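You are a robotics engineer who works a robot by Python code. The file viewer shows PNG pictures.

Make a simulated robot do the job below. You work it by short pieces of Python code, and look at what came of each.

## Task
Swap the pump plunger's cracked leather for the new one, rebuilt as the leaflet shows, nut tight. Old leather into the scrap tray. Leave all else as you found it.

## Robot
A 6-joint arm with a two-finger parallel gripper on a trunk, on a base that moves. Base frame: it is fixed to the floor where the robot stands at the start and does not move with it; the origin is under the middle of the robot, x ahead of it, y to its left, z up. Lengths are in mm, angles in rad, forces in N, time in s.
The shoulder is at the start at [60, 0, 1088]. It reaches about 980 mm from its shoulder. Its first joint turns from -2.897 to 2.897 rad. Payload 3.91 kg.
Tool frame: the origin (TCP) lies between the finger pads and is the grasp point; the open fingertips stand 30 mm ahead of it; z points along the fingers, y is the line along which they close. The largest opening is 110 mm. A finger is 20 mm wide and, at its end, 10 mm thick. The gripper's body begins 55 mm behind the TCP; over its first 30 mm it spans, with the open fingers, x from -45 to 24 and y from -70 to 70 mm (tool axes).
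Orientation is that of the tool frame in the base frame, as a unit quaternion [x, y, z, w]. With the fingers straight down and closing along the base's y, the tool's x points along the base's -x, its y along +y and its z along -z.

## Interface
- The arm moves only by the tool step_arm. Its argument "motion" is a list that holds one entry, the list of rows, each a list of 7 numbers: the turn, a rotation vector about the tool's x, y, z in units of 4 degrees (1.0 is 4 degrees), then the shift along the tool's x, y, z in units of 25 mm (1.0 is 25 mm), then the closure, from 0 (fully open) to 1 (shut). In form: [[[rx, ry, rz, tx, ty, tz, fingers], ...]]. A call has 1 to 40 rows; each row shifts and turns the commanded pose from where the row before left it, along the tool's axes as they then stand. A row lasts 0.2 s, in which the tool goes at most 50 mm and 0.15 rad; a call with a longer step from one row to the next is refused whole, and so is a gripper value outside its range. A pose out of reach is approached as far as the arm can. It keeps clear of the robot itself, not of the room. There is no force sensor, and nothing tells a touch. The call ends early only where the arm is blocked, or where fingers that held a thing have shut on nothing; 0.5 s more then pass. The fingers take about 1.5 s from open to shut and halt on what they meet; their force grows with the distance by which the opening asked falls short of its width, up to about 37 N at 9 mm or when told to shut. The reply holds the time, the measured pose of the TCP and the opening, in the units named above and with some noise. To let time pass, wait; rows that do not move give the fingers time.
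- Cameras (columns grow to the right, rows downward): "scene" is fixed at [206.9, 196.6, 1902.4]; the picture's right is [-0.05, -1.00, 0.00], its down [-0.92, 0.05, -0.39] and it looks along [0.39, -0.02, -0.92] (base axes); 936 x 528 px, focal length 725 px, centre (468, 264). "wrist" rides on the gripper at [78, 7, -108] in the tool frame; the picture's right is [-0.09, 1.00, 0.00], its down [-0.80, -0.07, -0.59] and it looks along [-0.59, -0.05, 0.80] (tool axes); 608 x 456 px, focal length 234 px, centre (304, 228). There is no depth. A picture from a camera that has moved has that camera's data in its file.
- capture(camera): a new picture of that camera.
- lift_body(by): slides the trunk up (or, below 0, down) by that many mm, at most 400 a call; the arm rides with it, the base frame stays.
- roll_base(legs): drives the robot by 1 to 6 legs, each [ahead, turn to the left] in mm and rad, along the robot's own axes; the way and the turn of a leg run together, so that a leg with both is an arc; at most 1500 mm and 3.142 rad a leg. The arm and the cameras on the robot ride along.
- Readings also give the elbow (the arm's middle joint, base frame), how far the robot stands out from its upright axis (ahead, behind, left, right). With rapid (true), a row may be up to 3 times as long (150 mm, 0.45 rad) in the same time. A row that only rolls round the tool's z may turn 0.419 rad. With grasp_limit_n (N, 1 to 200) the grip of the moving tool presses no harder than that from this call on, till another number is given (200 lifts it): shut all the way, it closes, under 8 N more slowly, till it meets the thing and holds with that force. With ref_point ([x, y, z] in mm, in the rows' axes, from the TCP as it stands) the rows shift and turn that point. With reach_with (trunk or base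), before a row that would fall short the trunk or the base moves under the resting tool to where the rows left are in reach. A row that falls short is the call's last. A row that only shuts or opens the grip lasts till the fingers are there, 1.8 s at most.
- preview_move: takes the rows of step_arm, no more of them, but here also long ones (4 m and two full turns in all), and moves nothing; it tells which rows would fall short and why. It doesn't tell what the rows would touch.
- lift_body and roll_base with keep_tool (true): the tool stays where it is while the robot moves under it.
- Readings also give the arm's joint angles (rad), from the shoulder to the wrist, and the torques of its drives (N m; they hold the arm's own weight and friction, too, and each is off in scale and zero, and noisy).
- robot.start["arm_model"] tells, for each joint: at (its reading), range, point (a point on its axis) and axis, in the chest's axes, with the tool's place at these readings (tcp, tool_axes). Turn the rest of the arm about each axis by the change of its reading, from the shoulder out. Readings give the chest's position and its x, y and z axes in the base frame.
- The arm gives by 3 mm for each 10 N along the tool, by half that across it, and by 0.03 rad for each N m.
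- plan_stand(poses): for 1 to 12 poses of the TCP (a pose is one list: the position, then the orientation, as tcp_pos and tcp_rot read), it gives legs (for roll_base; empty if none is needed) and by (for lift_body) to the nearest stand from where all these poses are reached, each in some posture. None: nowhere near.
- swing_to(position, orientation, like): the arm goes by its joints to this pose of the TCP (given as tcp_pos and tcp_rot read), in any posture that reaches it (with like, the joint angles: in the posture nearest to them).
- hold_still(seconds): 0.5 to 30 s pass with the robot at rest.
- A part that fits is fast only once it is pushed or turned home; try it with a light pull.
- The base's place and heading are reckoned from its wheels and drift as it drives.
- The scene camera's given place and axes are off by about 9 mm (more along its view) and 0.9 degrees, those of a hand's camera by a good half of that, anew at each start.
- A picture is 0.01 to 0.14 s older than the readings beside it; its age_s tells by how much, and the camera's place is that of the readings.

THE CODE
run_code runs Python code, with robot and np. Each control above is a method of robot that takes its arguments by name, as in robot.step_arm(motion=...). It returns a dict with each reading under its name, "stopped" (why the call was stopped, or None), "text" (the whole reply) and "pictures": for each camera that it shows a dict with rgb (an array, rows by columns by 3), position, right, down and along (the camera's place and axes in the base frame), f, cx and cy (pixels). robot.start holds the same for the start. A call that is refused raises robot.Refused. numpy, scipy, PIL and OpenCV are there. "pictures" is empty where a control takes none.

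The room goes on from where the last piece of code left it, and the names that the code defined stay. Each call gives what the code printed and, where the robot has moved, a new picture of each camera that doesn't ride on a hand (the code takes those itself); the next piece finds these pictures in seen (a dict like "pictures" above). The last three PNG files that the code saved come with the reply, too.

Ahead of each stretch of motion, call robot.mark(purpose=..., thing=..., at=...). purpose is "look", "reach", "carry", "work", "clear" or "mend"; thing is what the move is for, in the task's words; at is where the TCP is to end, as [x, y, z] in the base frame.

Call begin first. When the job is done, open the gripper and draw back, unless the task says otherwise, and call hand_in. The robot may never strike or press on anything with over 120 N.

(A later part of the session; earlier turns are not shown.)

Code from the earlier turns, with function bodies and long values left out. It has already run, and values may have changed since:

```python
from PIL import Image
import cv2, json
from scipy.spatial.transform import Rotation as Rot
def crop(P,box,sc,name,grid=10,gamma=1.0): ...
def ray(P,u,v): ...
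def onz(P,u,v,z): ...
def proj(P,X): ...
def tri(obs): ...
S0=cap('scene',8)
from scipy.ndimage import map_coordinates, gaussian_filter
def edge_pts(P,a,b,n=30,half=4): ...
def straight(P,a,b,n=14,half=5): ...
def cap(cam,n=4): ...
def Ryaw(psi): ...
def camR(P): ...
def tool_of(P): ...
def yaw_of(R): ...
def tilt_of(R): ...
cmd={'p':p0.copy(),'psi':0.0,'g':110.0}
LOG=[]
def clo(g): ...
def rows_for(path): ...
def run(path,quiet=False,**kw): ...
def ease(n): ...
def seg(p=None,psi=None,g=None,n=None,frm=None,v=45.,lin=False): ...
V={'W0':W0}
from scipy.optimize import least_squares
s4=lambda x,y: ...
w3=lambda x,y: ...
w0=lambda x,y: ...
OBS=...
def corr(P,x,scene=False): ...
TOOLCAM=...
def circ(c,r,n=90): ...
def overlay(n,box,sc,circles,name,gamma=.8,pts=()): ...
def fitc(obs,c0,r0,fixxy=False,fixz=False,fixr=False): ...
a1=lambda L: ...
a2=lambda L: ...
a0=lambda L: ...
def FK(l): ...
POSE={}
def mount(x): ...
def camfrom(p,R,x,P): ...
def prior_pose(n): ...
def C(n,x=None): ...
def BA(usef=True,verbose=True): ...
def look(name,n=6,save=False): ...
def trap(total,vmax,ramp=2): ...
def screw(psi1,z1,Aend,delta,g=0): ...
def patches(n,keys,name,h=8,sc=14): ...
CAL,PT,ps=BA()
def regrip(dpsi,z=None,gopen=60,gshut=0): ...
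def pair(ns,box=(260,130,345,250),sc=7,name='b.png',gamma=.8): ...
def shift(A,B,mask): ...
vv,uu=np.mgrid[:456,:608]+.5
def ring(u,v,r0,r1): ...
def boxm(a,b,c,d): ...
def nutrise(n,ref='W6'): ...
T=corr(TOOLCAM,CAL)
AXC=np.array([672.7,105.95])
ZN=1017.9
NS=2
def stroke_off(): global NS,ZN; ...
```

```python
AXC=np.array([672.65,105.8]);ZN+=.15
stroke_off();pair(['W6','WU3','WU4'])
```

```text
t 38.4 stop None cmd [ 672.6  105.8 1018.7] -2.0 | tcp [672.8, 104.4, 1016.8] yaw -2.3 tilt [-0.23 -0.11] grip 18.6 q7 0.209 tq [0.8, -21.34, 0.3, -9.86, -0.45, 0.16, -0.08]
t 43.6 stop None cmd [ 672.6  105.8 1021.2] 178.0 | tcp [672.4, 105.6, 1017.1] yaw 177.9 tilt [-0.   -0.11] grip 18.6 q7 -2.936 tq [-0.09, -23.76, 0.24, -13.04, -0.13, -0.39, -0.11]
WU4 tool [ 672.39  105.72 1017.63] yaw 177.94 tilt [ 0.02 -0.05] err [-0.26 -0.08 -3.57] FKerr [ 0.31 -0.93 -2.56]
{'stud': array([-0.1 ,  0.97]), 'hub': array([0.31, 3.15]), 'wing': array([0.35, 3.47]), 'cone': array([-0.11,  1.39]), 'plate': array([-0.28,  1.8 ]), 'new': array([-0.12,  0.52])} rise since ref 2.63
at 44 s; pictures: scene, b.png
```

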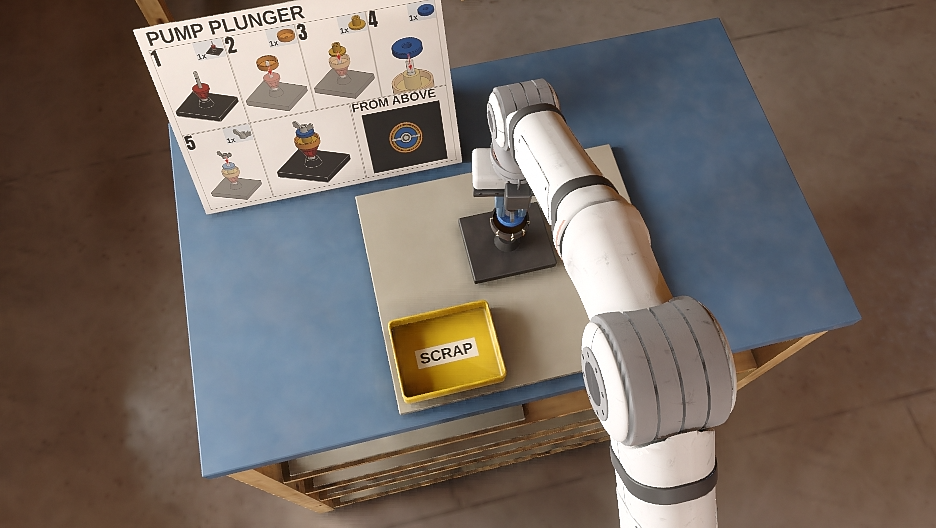

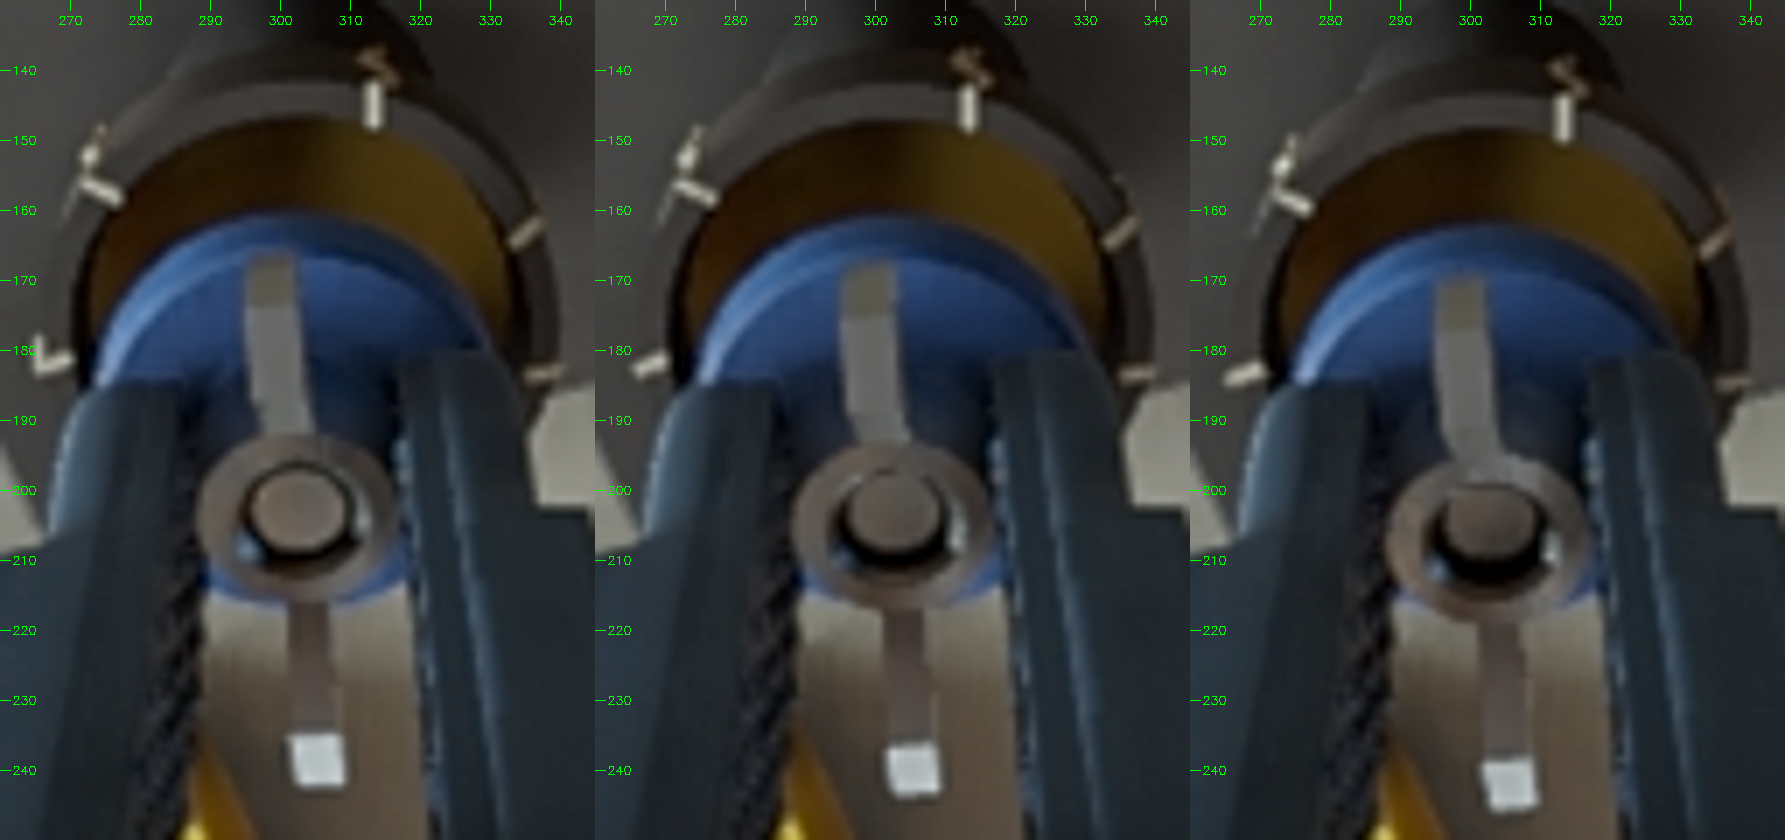

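```python
def track(n,ref,X,Pn=None,h=5,srch=3):
    A=C(ref);B=C(n) if Pn is None else Pn
    u,v=proj(B,X)
    if not(8<u<600 and 8<v<262): return None
    g=np.mgrid[-h:h+1,-h:h+1].reshape(2,-1);U=np.floor(u)+.5+g[1];Vv=np.floor(v)+.5+g[0]
    d=B['along']+np.outer((U-B['cx'])/B['f'],B['right'])+np.outer((Vv-B['cy'])/B['f'],B['down'])
    Q=B['position']+d*((X[2]-B['position'][2])/d[:,2])[:,None];q=proj(A,Q)
    for P,nm in ((V[n],n),(V[ref],ref)):
        if 'sm' not in P: P['sm']=gaussian_filter(P['rgb'].astype(np.float32),(.6,.6,0))
    samp=lambda im,U,Vv:cv2.remap(im,(U-.5).astype(np.float32)[None],(Vv-.5).astype(np.float32)[None],cv2.INTER_CUBIC)[0]
    t=samp(V[ref]['sm'],q[:,0],q[:,1]);t=t-t.mean(0);t/=np.linalg.norm(t)
    def ncc(dx,dy):
        b=samp(V[n]['sm'],U+dx,Vv+dy);b=b-b.mean(0);return float((b*t).sum()/(np.linalg.norm(b)+1e-6))
    c=np.zeros(2)
    for rng,st in ((srch,.5),(.5,.125),(.125,1/32)):
        gg=np.arange(-rng,rng+1e-6,st);sc=[(ncc(c[0]+a,c[1]+b),c[0]+a,c[1]+b) for a in gg for b in gg];m=max(sc);c=np.array(m[1:])
    return np.array([u,v])+c,m[0]
def locate(n,refs,keys=None,verbose=True,minc=.93):
    POSE.pop(n,None);p,R=prior_pose(n);ob=[]
    for k in keys or [k for k in OBS if k not in('wL','wR','stud')]:
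        best=None
        for ref in refs:
            if ref in OBS[k]:
                t=track(n,ref,PT[k])
                if t and t[1]>minc and (best is None or t[1]>best[1]): best=t
        if best: ob.append((k,*best))
    def res(x):
        P=camfrom(p+x[:3],Rot.from_rotvec(np.radians(x[3:]))*R,CAL,V[n])
        return np.r_[x/[.5,.5,.5,.09,.09,.09],np.ravel([(proj(P,PT[k])-uv)/.15 for k,uv,c in ob])]
    s=least_squares(res,np.zeros(6),loss='soft_l1',f_scale=1.5);x=s.x
    POSE[n]=(p+x[:3],Rot.from_rotvec(np.radians(x[3:]))*R);p,R=POSE[n]
    print(n,'pose',p.round(2),'yaw %.2f'%yaw_of(R),'tilt',tilt_of(R).round(2),'-cmd',(p-V[n]['cmd']['p']).round(2),'-FK',(p-FK(V[n]['rd'])[0]).round(2),'n',len(ob),'rms %.2f'%(np.std(s.fun[6:])*.15),'stud in tool',R.inv().apply(PT['stud']-p).round(2))
    return ob
for n in ['W8','WU3','WU4']: locate(n,['W6'])
for n in ['W4','W5','W7']: locate(n,['W3','W2','W1','W6'])
def hubz(n,uv):
    o,d=ray(C(n),*uv);t=((PT['stud']-o)[:2]@d[:2])/(d[:2]@d[:2]);return (o+t*d).round(2)
for n,s in (('W6',(0,0)),('W8',(.32,1.46)),('WU3',(.23,1.04)),('WU4',(.31,3.15))): print(n,hubz(n,np.array([302.5,203.9])+s))
print(hubz('W4',(302.5,203.7)))
```

```text
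W8 pose [ 672.39  104.59 1019.25] yaw 178.11 tilt [-0.02  0.04] -cmd [-0.26 -1.06 -0.75] -FK [-0.35 -0.59  1.48] n 10 rms 0.19 stud in tool [-0.93 -0.16 21.92]
WU3 pose [ 672.2   104.77 1019.8 ] yaw 177.91 tilt [-0.23  0.01] -cmd [-0.5  -1.18 -0.6 ] -FK [-0.49 -0.17  0.6 ] n 10 rms 0.14 stud in tool [-0.65  0.   22.48]
WU4 pose [ 672.76  104.83 1019.12] yaw 177.92 tilt [-0.06 -0.09] -cmd [ 0.11 -0.97 -2.08] -FK [-0.2  -0.03  0.48] n 10 rms 0.21 stud in tool [-1.28  0.05 21.8 ]
W4 pose [ 671.62  104.04 1017.2 ] yaw -79.72 tilt [0.12 0.08] -cmd [-1.38 -0.76  1.9 ] -FK [-1.57 -0.6   0.01] n 10 rms 0.13 stud in tool [ 0.76 -0.07 19.87]
W5 pose [ 671.79  104.67 1017.61] yaw -34.81 tilt [0.38 0.19] -cmd [-1.21 -0.13  2.01] -FK [-1.63 -0.25  0.62] n 13 rms 1.07 stud in tool [ 0.42 -0.22 20.28]
W7 pose [ 671.4   105.34 1017.7 ] yaw -2.16 tilt [-0.11  0.04] -cmd [-1.25 -0.31  0.4 ] -FK [-1.23 -0.07 -0.24] n 6 rms 0.80 stud in tool [-0.11 -0.55 20.38]
W6 [671.46 104.85 999.43]
W8 [ 671.45  104.71 1000.01]
WU3 [ 671.47  104.9  1000.54]
WU4 [ 671.48  104.96 1001.39]
[671.42 104.79 998.79]
at 44 s; pictures: none, as the robot has not moved
```

```python
r=run(seg(cmd['p']+[0,0,2],n=2))
look('WU4b');locate('WU4b',['W6']);nutrise('WU4b');pair(['WU4','WU4b'])
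```

```text
t 44.1 stop None cmd [ 672.6  105.8 1023.2] 178.0 | tcp [672.4, 105.6, 1017.2] yaw 177.8 tilt [-0.   -0.11] grip 18.6 q7 -2.936 tq [-0.48, -27.02, 0.37, -13.78, 0.05, 0.36, -0.06]
WU4b tool [ 672.35  105.73 1017.67] yaw 177.87 tilt [ 0.02 -0.05] err [-0.3  -0.07 -5.53] FKerr [ 0.81 -1.36 -4.4 ]
WU4b pose [ 672.81  104.79 1019.12] yaw 177.96 tilt [-0.06 -0.09] -cmd [ 0.16 -1.01 -4.08] -FK [-0.65  0.35  0.32] n 10 rms 0.20 stud in tool [-1.330e+00  1.000e-02  2.179e+01]
{'stud': array([-0.12,  0.97]), 'hub': array([0.31, 3.15]), 'wing': array([0.35, 3.48]), 'cone': array([-0.06,  1.41]), 'plate': array([-0.24,  1.88]), 'new': array([-0.25,  0.62])} rise since ref 2.63
at 44 s; pictures: scene, b.png
```

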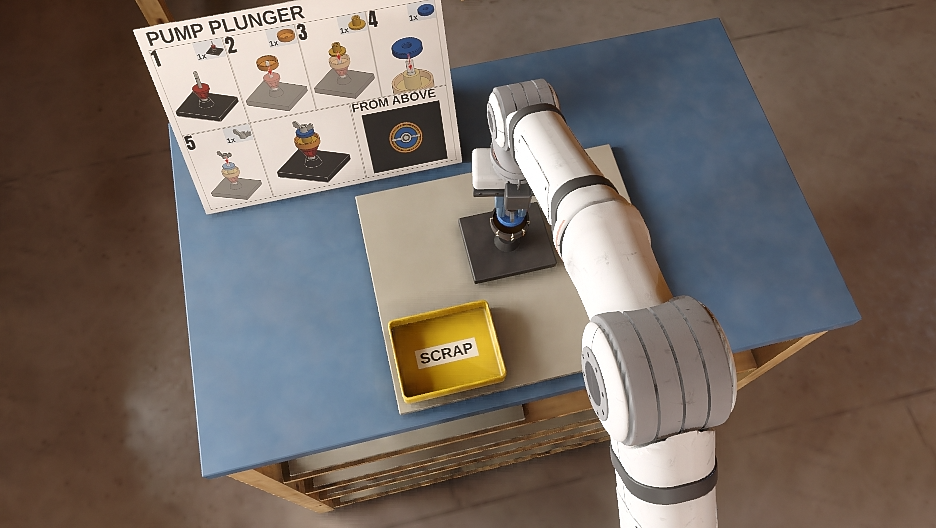

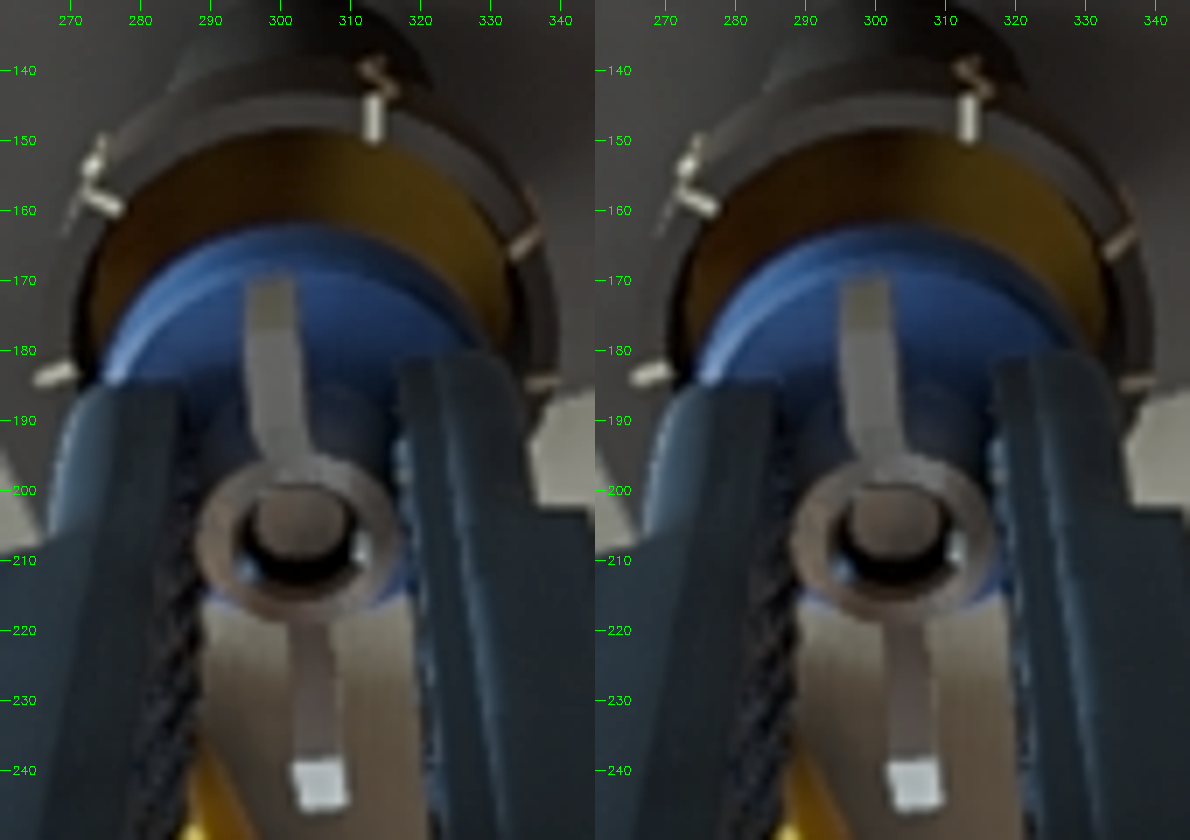

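```python
def regrip(dpsi,z=None,gopen=60,gshut=0):
    p=cmd['p'].copy();psi=cmd['psi'];q=np.array([*AXC,p[2] if z is None else z])
    path=[(q,psi,cmd['g']),(q,psi,gopen)]
    n=int(np.ceil((abs(dpsi)-48)/23.5));st=[8,16]+[(abs(dpsi)-48)/n]*n+[16,8]
    for s in np.cumsum(st): path.append((q,psi+np.sign(dpsi)*s,gopen))
    path.append((q,psi+dpsi,gshut))
    return path
def stroke_off(b=3.4):
    global ZN,NS
    robot.mark(purpose='work',thing='wing nut',at=[672.7,105.8,round(ZN+b,1)])
    r=run(regrip(-180,z=ZN))
    r=run(screw(178,ZN+b,AXC,0));ZN+=.625;NS+=1
    n='WU%d'%NS;look(n);locate(n,['W6'])
    s=shift(V['W6'],V[n],ring(302.5,203.7,11,16));print('hub',s,hubz(n,np.array([302.5,203.9])+s));return r
AXC=np.array([672.3,105.8]);ZN=1019.9
stroke_off();pair(['WU4','WU5'])
```

```text
t 48.4 stop None cmd [ 672.3  105.8 1019.9] -2.0 | tcp [671.9, 105.6, 1017.3] yaw -2.1 tilt [-0.23 -0.22] grip 18.6 q7 0.209 tq [0.99, -21.58, 0.29, -10.07, -0.53, 0.63, -0.1]
t 53.6 stop None cmd [ 672.3  105.8 1023.3] 178.0 | tcp [672.3, 105.3, 1019.1] yaw 177.5 tilt [-0.12 -0.11] grip 18.6 q7 -2.929 tq [-0.55, -26.91, 0.29, -14.76, -0.01, 0.06, -0.12]
WU5 tool [ 672.38  105.56 1019.43] yaw 177.57 tilt [-0.08 -0.07] err [ 0.08 -0.24 -3.87] FKerr [-0.96 -1.91 -4.49]
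WU5 pose [ 672.48  104.83 1020.07] yaw 177.59 tilt [-0.1  -0.18] -cmd [ 0.18 -0.97 -3.23] -FK [1.13 0.94 1.26] n 10 rms 0.15 stud in tool [-9.800e-01  1.000e-02  2.275e+01]
hub [0.27 2.75] [ 671.48  104.92 1002.33]
at 54 s; pictures: scene, b.png
```

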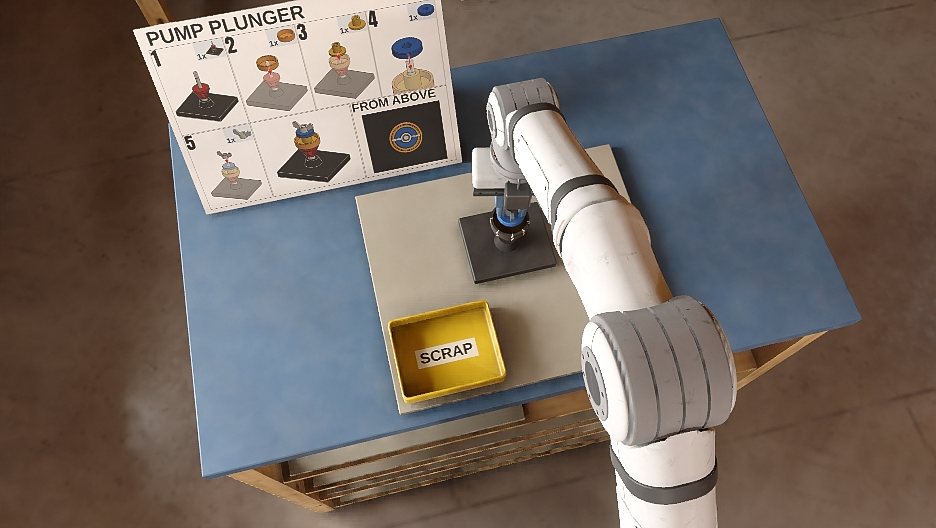

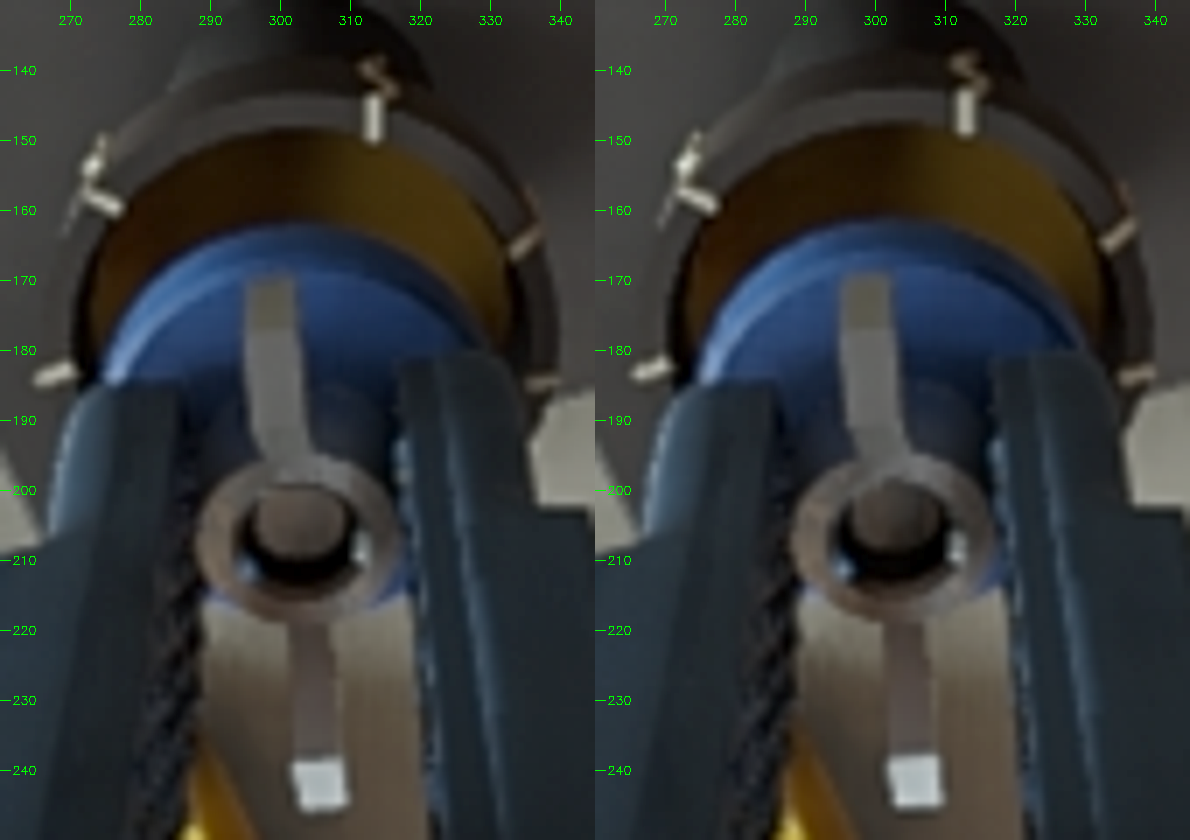

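```python
ZN+=.2
stroke_off(3.0);pair(['WU5','WU6'])
```

```text
t 58.3 stop None cmd [ 672.3  105.8 1020.7] -2.0 | tcp [671.7, 104.3, 1019.9] yaw -2.2 tilt [-0.12 -0.23] grip 18.6 q7 0.211 tq [-0.43, -21.98, 0.3, -11.01, 0.01, -0.12, -0.06]
t 63.4 stop None cmd [ 672.3  105.8 1023.7] 178.0 | tcp [673.7, 104.5, 1020.1] yaw 177.7 tilt [ 0.11 -0.12] grip 18.6 q7 -2.929 tq [-2.06, -24.78, 0.21, -12.26, 0.6, 0.28, -0.08]
WU6 tool [ 672.46  105.41 1020.99] yaw 177.73 tilt [ 0.03 -0.08] err [ 0.16 -0.39 -2.74] FKerr [ 1.15 -0.31 -1.48]
WU6 pose [ 672.71  104.68 1022.29] yaw 177.57 tilt [ 0.02 -0.14] -cmd [ 0.41 -1.12 -1.44] -FK [-0.74 -0.8   0.05] n 10 rms 0.33 stud in tool [-1.27 -0.12 24.96]
hub [0.43 1.82] [ 671.45  104.73 1002.95]
at 63 s; pictures: scene, b.png
```

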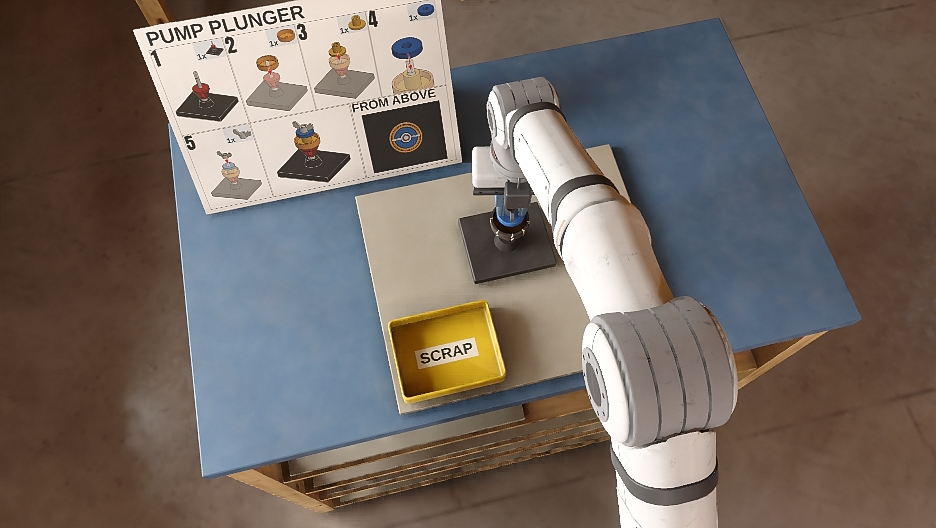

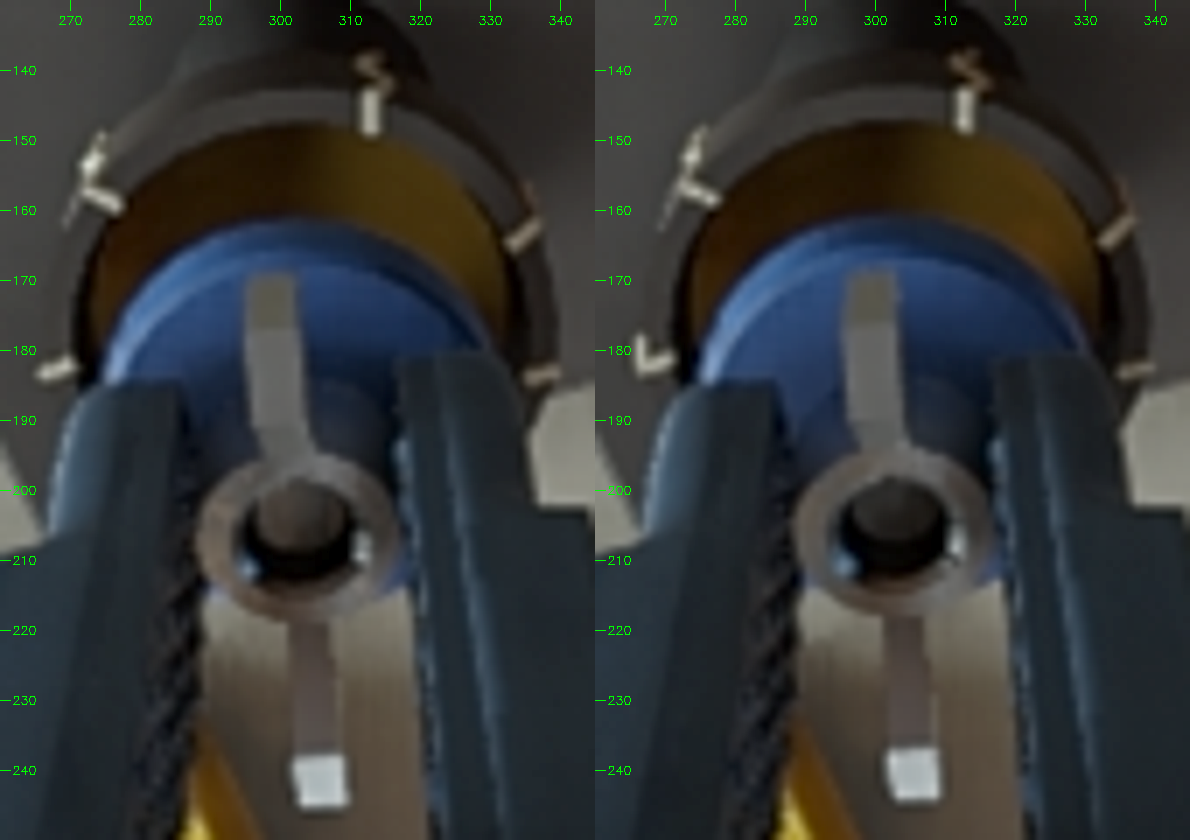

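```python
AXC=np.array([672.25,105.7])
stroke_off(3.3);pair(['WU6','WU7'])
```

```text
t 67.6 stop None cmd [ 672.2  105.7 1021.4] -2.0 | tcp [672.4, 106.0, 1020.3] yaw -2.5 tilt [-0.   -0.11] grip 18.6 q7 0.216 tq [-0.02, -21.95, 0.39, -10.22, -0.09, -0.12, -0.1]
t 72.8 stop None cmd [ 672.2  105.7 1024.6] 178.0 | tcp [672.6, 104.6, 1021.8] yaw 177.8 tilt [ 0.23 -0.  ] grip 18.6 q7 -2.934 tq [1.06, -23.83, 0.24, -10.39, -0.49, 0.7, -0.09]
WU7 tool [ 671.68  105.01 1022.4 ] yaw 177.81 tilt [0.23 0.02] err [-0.57 -0.69 -2.25] FKerr [-0.98 -1.23 -1.58]
WU7 pose [ 672.02  104.71 1023.01] yaw 177.72 tilt [0.27 0.03] -cmd [-0.23 -0.99 -1.64] -FK [ 0.75  0.24 -0.07] n 10 rms 0.28 stud in tool [-0.69 -0.05 25.68]
hub [0.25 0.91] [ 671.46  104.83 1003.58]
at 73 s; pictures: scene, b.png
```

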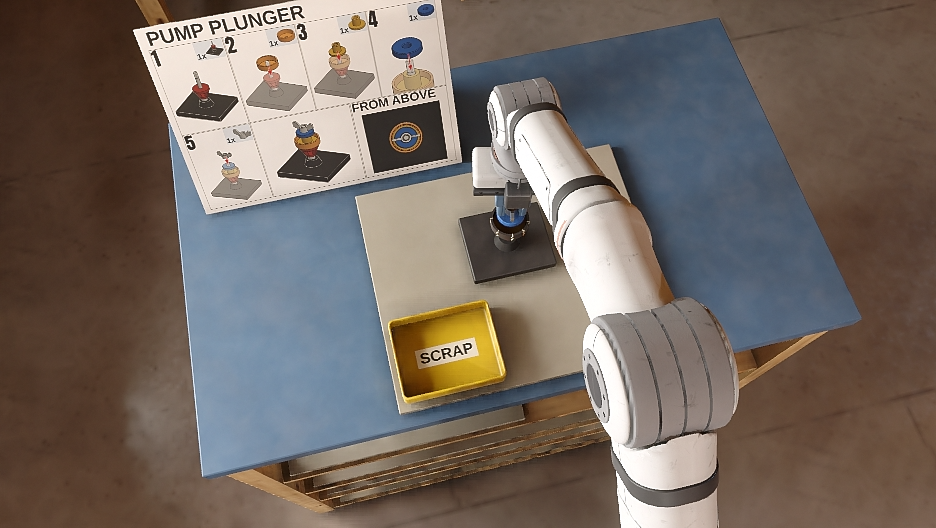

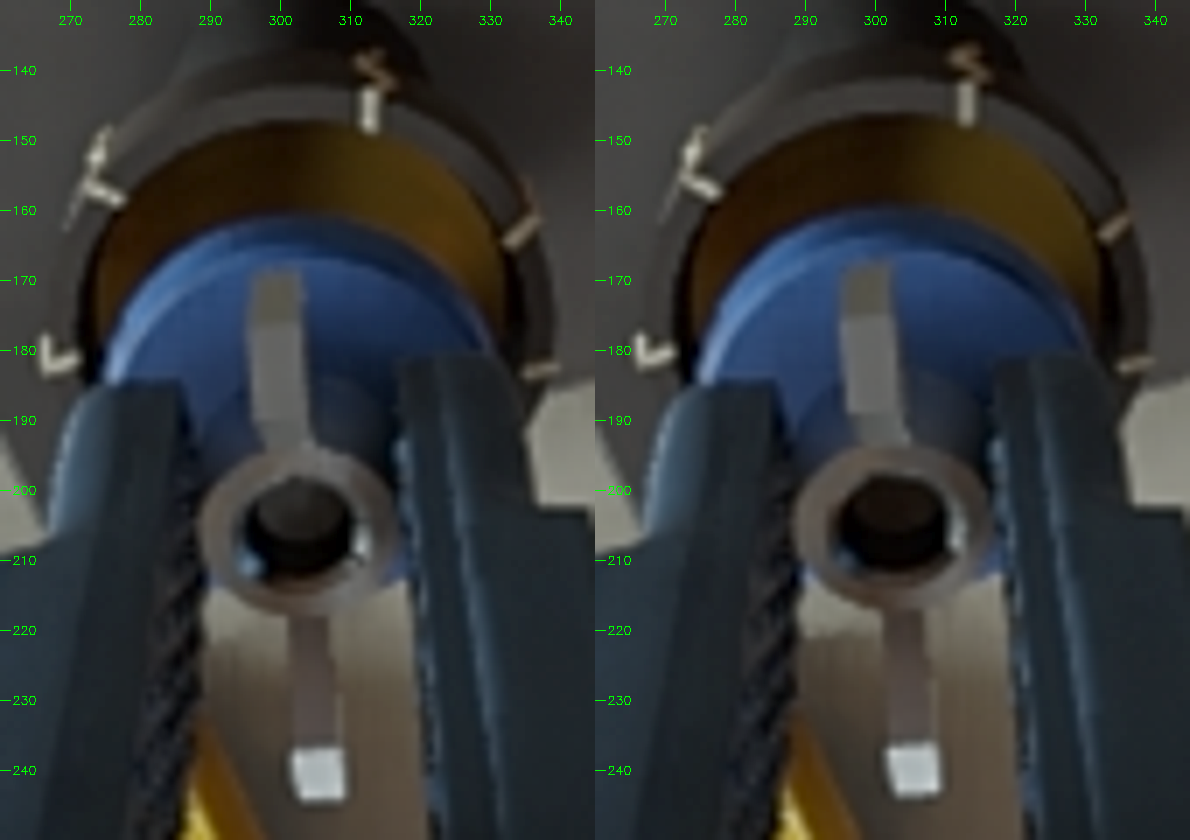

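```python
AXC=np.array([672.3,105.75])
stroke_off(4.0);pair(['WU7','WU8'])
```

```text
t 77.1 stop None cmd [ 672.3  105.8 1022. ] -2.0 | tcp [672.9, 104.7, 1020.8] yaw -2.4 tilt [0.   0.23] grip 18.6 q7 0.209 tq [-0.12, -21.83, 0.3, -10.19, -0.1, -0.16, -0.11]
t 82.3 stop None cmd [ 672.3  105.8 1026. ] 178.0 | tcp [671.1, 104.2, 1024.6] yaw 177.9 tilt [ 0.11 -0.  ] grip 18.6 q7 -2.934 tq [1.2, -21.94, 0.42, -8.75, -0.4, 0.74, -0.09]
WU8 tool [ 670.4   105.45 1024.87] yaw 177.94 tilt [ 0.19 -0.02] err [-1.9  -0.3  -1.11] FKerr [-0.51 -2.39 -1.4 ]
WU8 pose [ 671.84  104.18 1025.92] yaw 177.89 tilt [ 0.21 -0.14] -cmd [-0.46 -1.57 -0.05] -FK [0.05 0.82 1.34] n 10 rms 0.58 stud in tool [-0.51 -0.67 28.59]
hub [0.35 1.91] [ 671.37  104.16 1007.91]
at 82 s; pictures: scene, b.png
```

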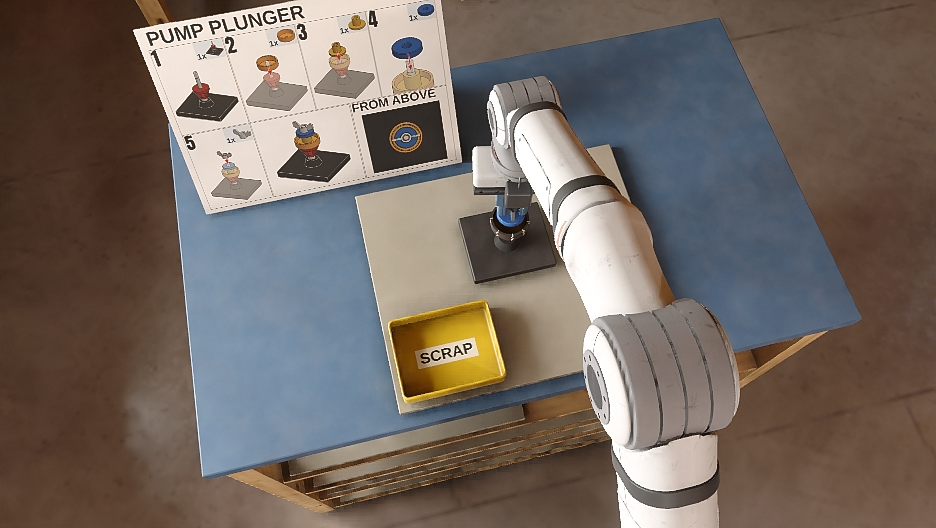

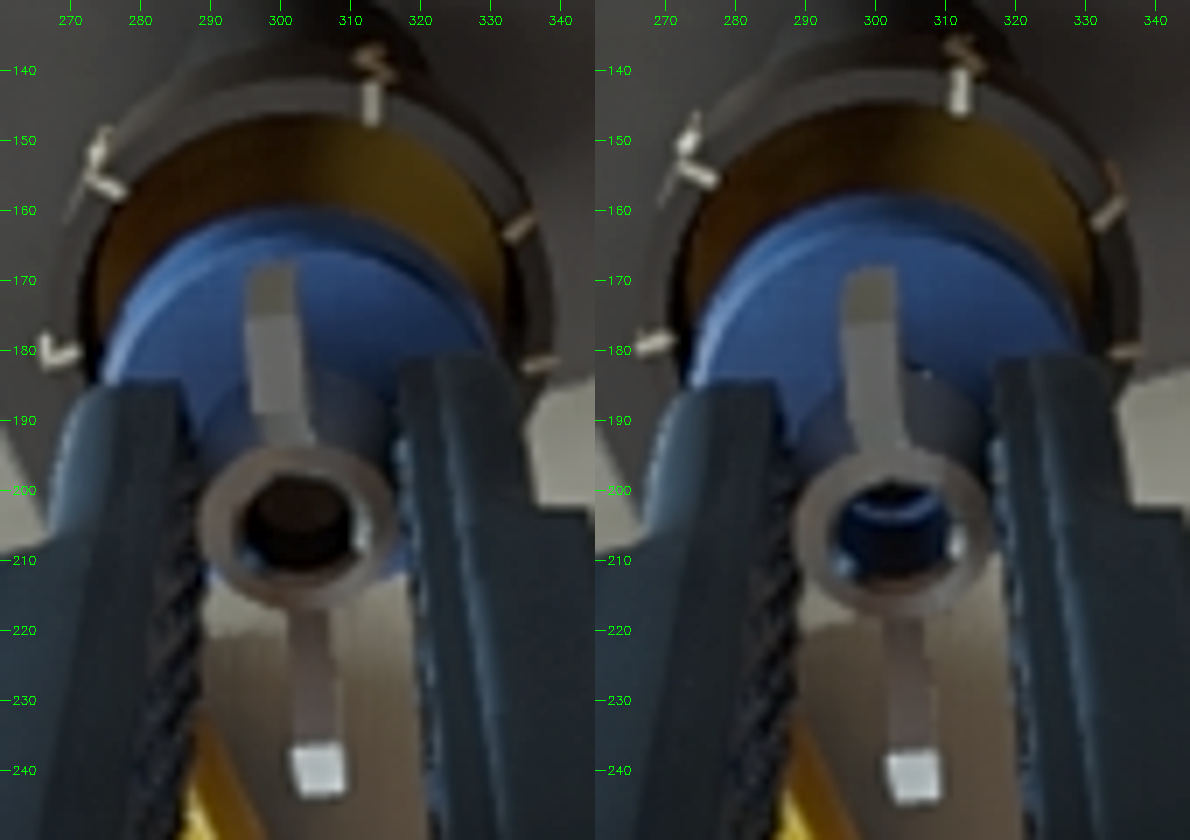

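```python
def flow(pts,g=None,psi=None,rad=40,vmax=42,acc=9,v0=3,v1=2,gfrom=0):
    P=[cmd['p'].copy()]+[np.array(p,float) for p in pts];g=cmd['g'] if g is None else g;psi=cmd['psi'] if psi is None else psi
    rads=rad if isinstance(rad,list) else [rad]*(len(P)-2)
    dense=[P[0]]
    for i in range(1,len(P)-1):
        a,b,c=P[i-1:i+2];la,lc=np.linalg.norm(a-b),np.linalg.norm(c-b);rr=rads[i-1];ra,rc=rr if isinstance(rr,tuple) else (rr,rr)
        ra=min(ra,la*(1 if i==1 else .5));rc=min(rc,lc*(1 if i==len(P)-2 else .5))
        s,e=b+(a-b)/la*ra,b+(c-b)/lc*rc
        dense+=[(1-t)**2*s+2*t*(1-t)*b+t*t*e for t in np.linspace(0,1,25)]
    dense=np.array(dense+[P[-1]]);L=np.r_[0,np.cumsum(np.linalg.norm(np.diff(dense,axis=0),axis=1))]
    s=np.linspace(0,L[-1],2000);v=np.minimum(vmax,np.minimum(np.sqrt(v0**2+2*acc*s),np.sqrt(v1**2+2*acc*.7*(L[-1]-s))))
    t=np.r_[0,np.cumsum(np.diff(s)/((v[1:]+v[:-1])/2))];n=int(np.ceil(t[-1]));sk=np.interp(np.arange(1,n+1)/n*t[-1],t,s)
    return [(np.array([np.interp(x,L,dense[:,k]) for k in range(3)]),cmd['psi']+(psi-cmd['psi'])*x/L[-1],g if x>=gfrom else cmd['g']) for x in sk]
AX=PT['stud'][:2]
print('washer top',fitc({'W1':a1([(622,700),(700,490),(850,345),(1000,290),(1178,500),(940,820),(660,830)]),'W2':a2([(320,750),(380,600),(620,530),(750,610),(803,730),(700,925),(480,950)])},[*AX,984],20))
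print('washer bot',fitc({'W1':a1([(543,700),(580,545),(700,390),(850,290),(600,830)]),'W2':a2([(560,475),(450,505),(680,505),(380,570),(750,575)])},[*AX,977],20,fixxy=True))
print('hub top',fitc({'W1':a1([(868,680),(920,545),(1050,462),(1148,540),(1100,660),(980,752)]),'W2':a2([(448,820),(480,750),(565,718),(650,750),(679,815),(640,897),(490,900)])},[*AX,996],9))
print('hub bot',fitc({'W1':a1([(748,660),(780,560),(870,470)]),'W2':a2([(470,680),(620,648),(660,680)])},[*AX,984],9,fixxy=True,fixr=True))
print('rim in',fitc({'W1':a1([(397,700),(440,510),(600,315),(850,197),(470,865)]),'W2':a2([(560,370),(400,425),(292,620),(720,420),(833,620)])},[*AX,966],25))
NUT=np.array([765,-22.]);WAS=np.array([706,-32.]);FOL=np.array([646,-42.])
path=flow([[*AXC,1055],[*NUT,1035],[*NUT,901]],rad=[(17,40),(70,90)],acc=7)
print(np.array([p[0] for p in path]).round(0).tolist());print(robot.preview_move(motion=[rows_for(path)])['text'])
robot.mark(purpose='carry',thing='wing nut',at=[765,-22,901])
r=run(path);look('WN1');locate('WN1',['W6','W1'])
crop(V['WN1'],(0,0,608,300),3,'a.png',grid=20,gamma=.8);
```

```text
washer top (array([671.71, 104.66, 986.06]), np.float64(19.19), 0.36)
washer bot (array([671.46, 104.79, 976.24]), np.float64(19.47), 0.25)
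hub top (array([671.74, 104.48, 998.12]), np.float64(8.97), 0.17)
hub bot (array([671.46, 104.79, 984.02]), 9, 0.43)
rim in (array([671.83, 104.77, 963.21]), np.float64(24.27), 0.19)
[[672.0, 106.0, 1032.0], [673.0, 104.0, 1044.0], [683.0, 91.0, 1051.0], [698.0, 71.0, 1050.0], [716.0, 46.0, 1046.0], [737.0, 17.0, 1038.0], [753.0, -6.0, 1018.0], [761.0, -17.0, 991.0], [764.0, -21.0, 966.0], [765.0, -22.0, 944.0], [765.0, -22.0, 927.0], [765.0, -22.0, 914.0], [765.0, -22.0, 905.0], [765.0, -22.0, 901.0]]
would fall short: row 6, 7 (row 6: joint 6 at its end (1 is at the shoulder); short by 38.0 mm and 0.017 rad; no clear posture reaches the last pose from here; it does with the tool turned by [0.262, -0.017, 0.0] rad about the base axes; with reach_with the robot looks for a place from which the rows are in reach)
t 83.5 stop stopped in row 5: the held thing left the tool; the commanded pose is now the measured one cmd [765. -22. 901.] 178.0 | tcp [708.9, 55.5, 1046.8] yaw 177.3 tilt [-0.23 -0.11] grip 0.0 q7 -3.007 tq [0.18, -22.24, 0.34, -10.51, -0.2, 0.11, -0.1]
WN1 tool [ 708.45   55.81 1047.06] yaw 177.20 tilt [-0.13 -0.1 ] err [-56.55  77.81 146.06] FKerr [-54.98  75.43 145.61]
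WN1 pose [ 708.87   55.23 1047.17] yaw 177.28 tilt [-0.22 -0.04] -cmd [-56.13  77.23 146.17] -FK [-1.15  1.81  0.57] n 9 rms 1.16 stud in tool [-39.53 -47.77  49.95]
at 84 s; pictures: scene, a.png
```

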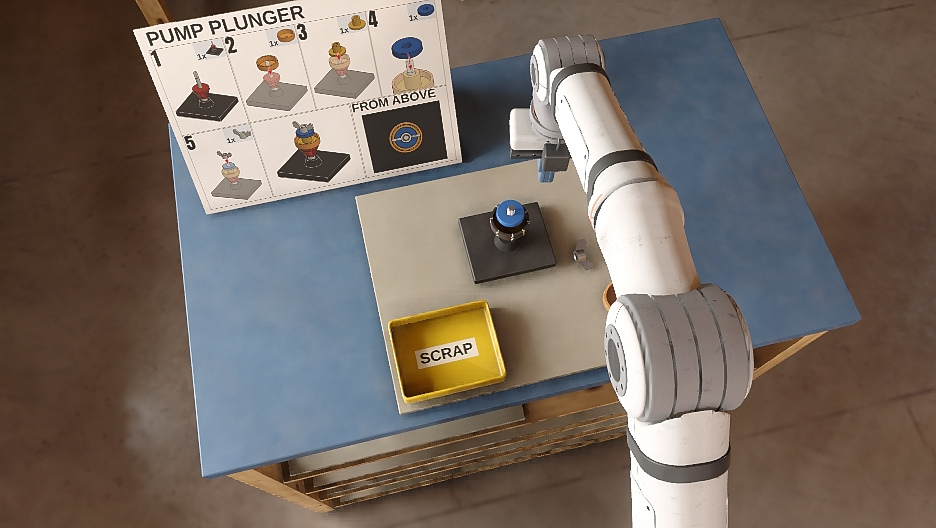

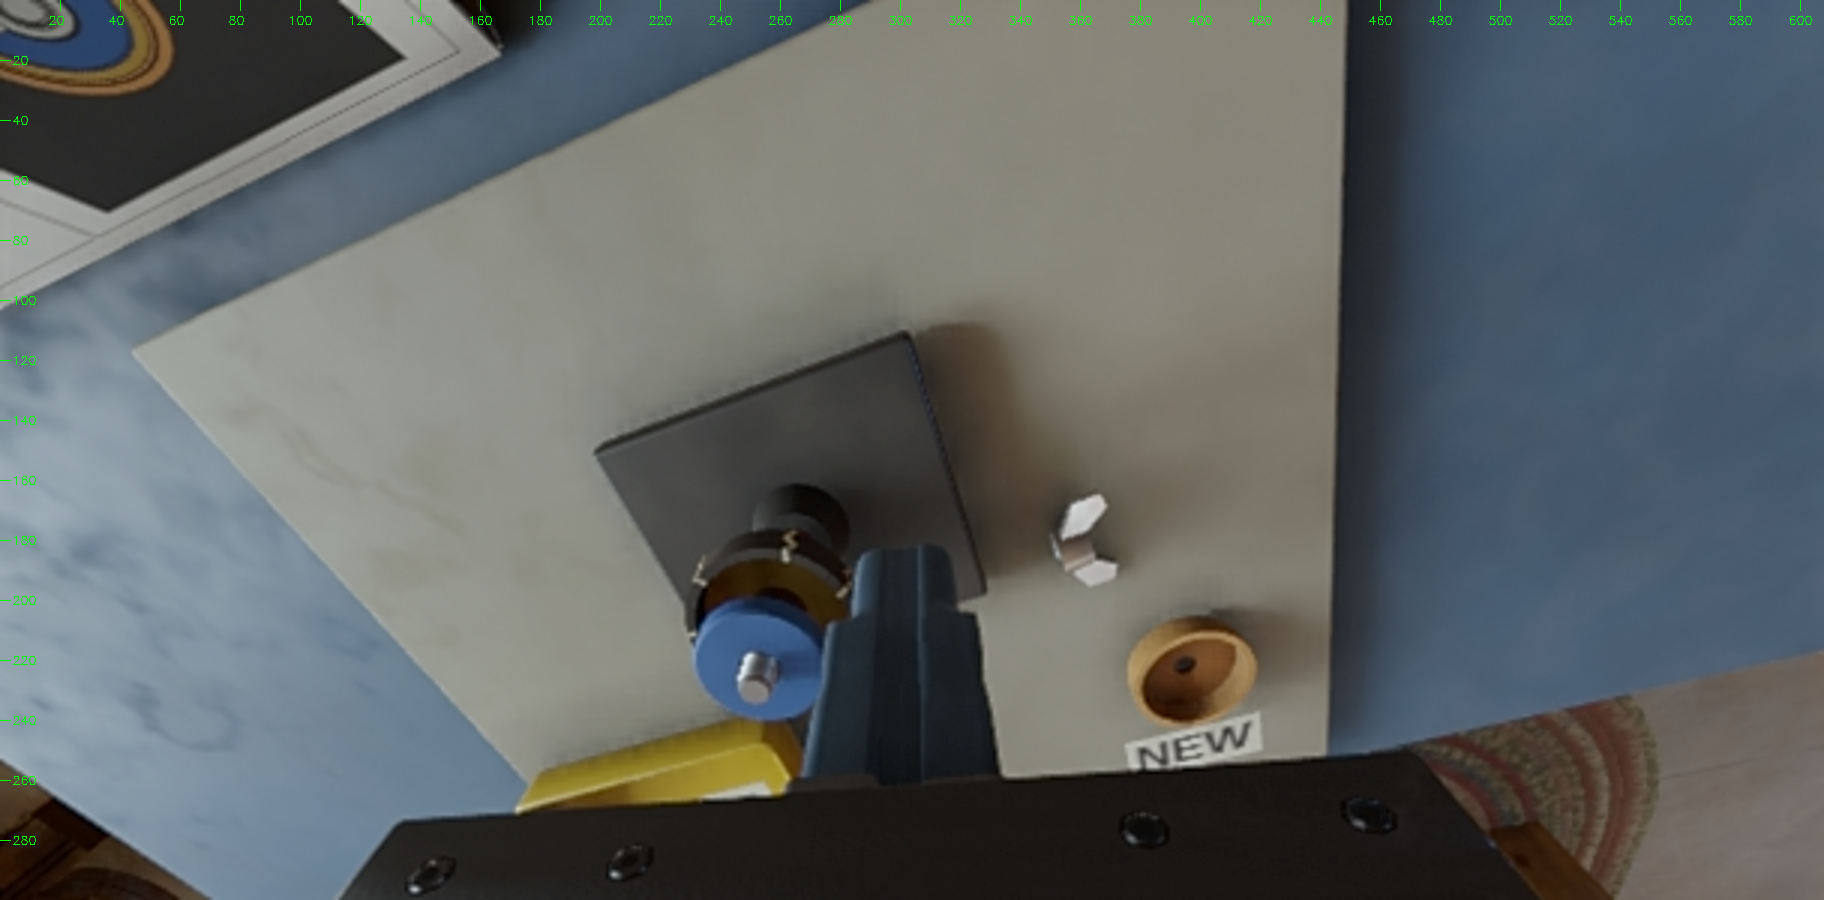

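```python
V['S3']=cap('scene',8)
ob=locate('WN1',['W6','W1','W3'])
for k,uv,c in ob: print(k,(proj(C('WN1'),PT[k])-uv).round(2),round(c,3))
def sshift(A,B,box):
    m=np.zeros((528,936),bool);m[box[1]:box[3],box[0]:box[2]]=True;return shift(A,B,m)
for nm,b in (('plateNL',(468,274,484,290)),('plateFL',(452,212,468,226)),('plateNR',(548,255,562,270)),('tray',(385,315,400,330))): print(nm,sshift(S0,V['S3'],b))
a=crop(V['WN1'],(340,155,385,205),18,'/tmp/t.jpg',grid=5,gamma=.8);b=crop(V['S3'],(560,230,605,280),18,'/tmp/t.jpg',grid=5,gamma=.8);Image.fromarray(np.hstack([a,b])).save('a.png')
overlay('WN1',(220,160,300,250),12,[([*AX,997.3],4),([*AX,985.5],19.3),([*AX,963.2],24.3)],'b.png');
print(LOG[-1][1]['text'])
```

```text
WN1 pose [ 708.93   55.07 1047.46] yaw 177.22 tilt [-0.18 -0.03] -cmd [-56.07  77.07 146.46] -FK [-1.08  1.64  0.86] n 9 rms 1.04 stud in tool [-39.69 -47.89  50.23]
nFL [ 0.15 -0.04] 0.994
nFR [ 0.2  -0.44] 0.971
nNL [1.46 3.43] 0.974
blk [1.84 0.14] 0.95
bNR [-0.01  0.03] 0.993
bFL [-0.1  -0.03] 0.983
bFR [-0.51  1.21] 0.981
hole [-0.07 -0.67] 0.971
mFL [-0.63 -0.86] 0.977
plateNL [0.03 0.13]
plateFL [0.01 0.14]
plateNR [0.15 0.04]
tray [0.01 0.13]
t: 83.5
tcp_pos: [708.9, 55.5, 1046.8]
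tcp_rot: [1.0, -0.024, -0.002, 0.001]
grip_width: 0.0
joint angles: [-0.084, 0.733, 0.0, 1.232, -0.002, 1.176, -3.007]
joint torques: [0.18, -22.24, 0.34, -10.51, -0.2, 0.11, -0.1]
elbow: [354.8, 24.0, 1358.5]
joints allow a turn about the tool's z of: [5.934, 0.0]
trunk travel left (down, up): [-513.0, 97.0]
robot x, y, heading: [0.2, -1.5, -0.002]
stands out: [813.0, 260.0, 263.0, 263.0]
chest position: [0.5, -0.9, 1087.1]
chest axes: [[1.0, 0.0, -0.0006], [0.0, 1.0, 0.0002], [0.0006, -0.0002, 1.0]]
stopped in row 5: the held thing left the tool; the commanded pose is now the measured one
at 84 s; pictures: a.png, b.png
```

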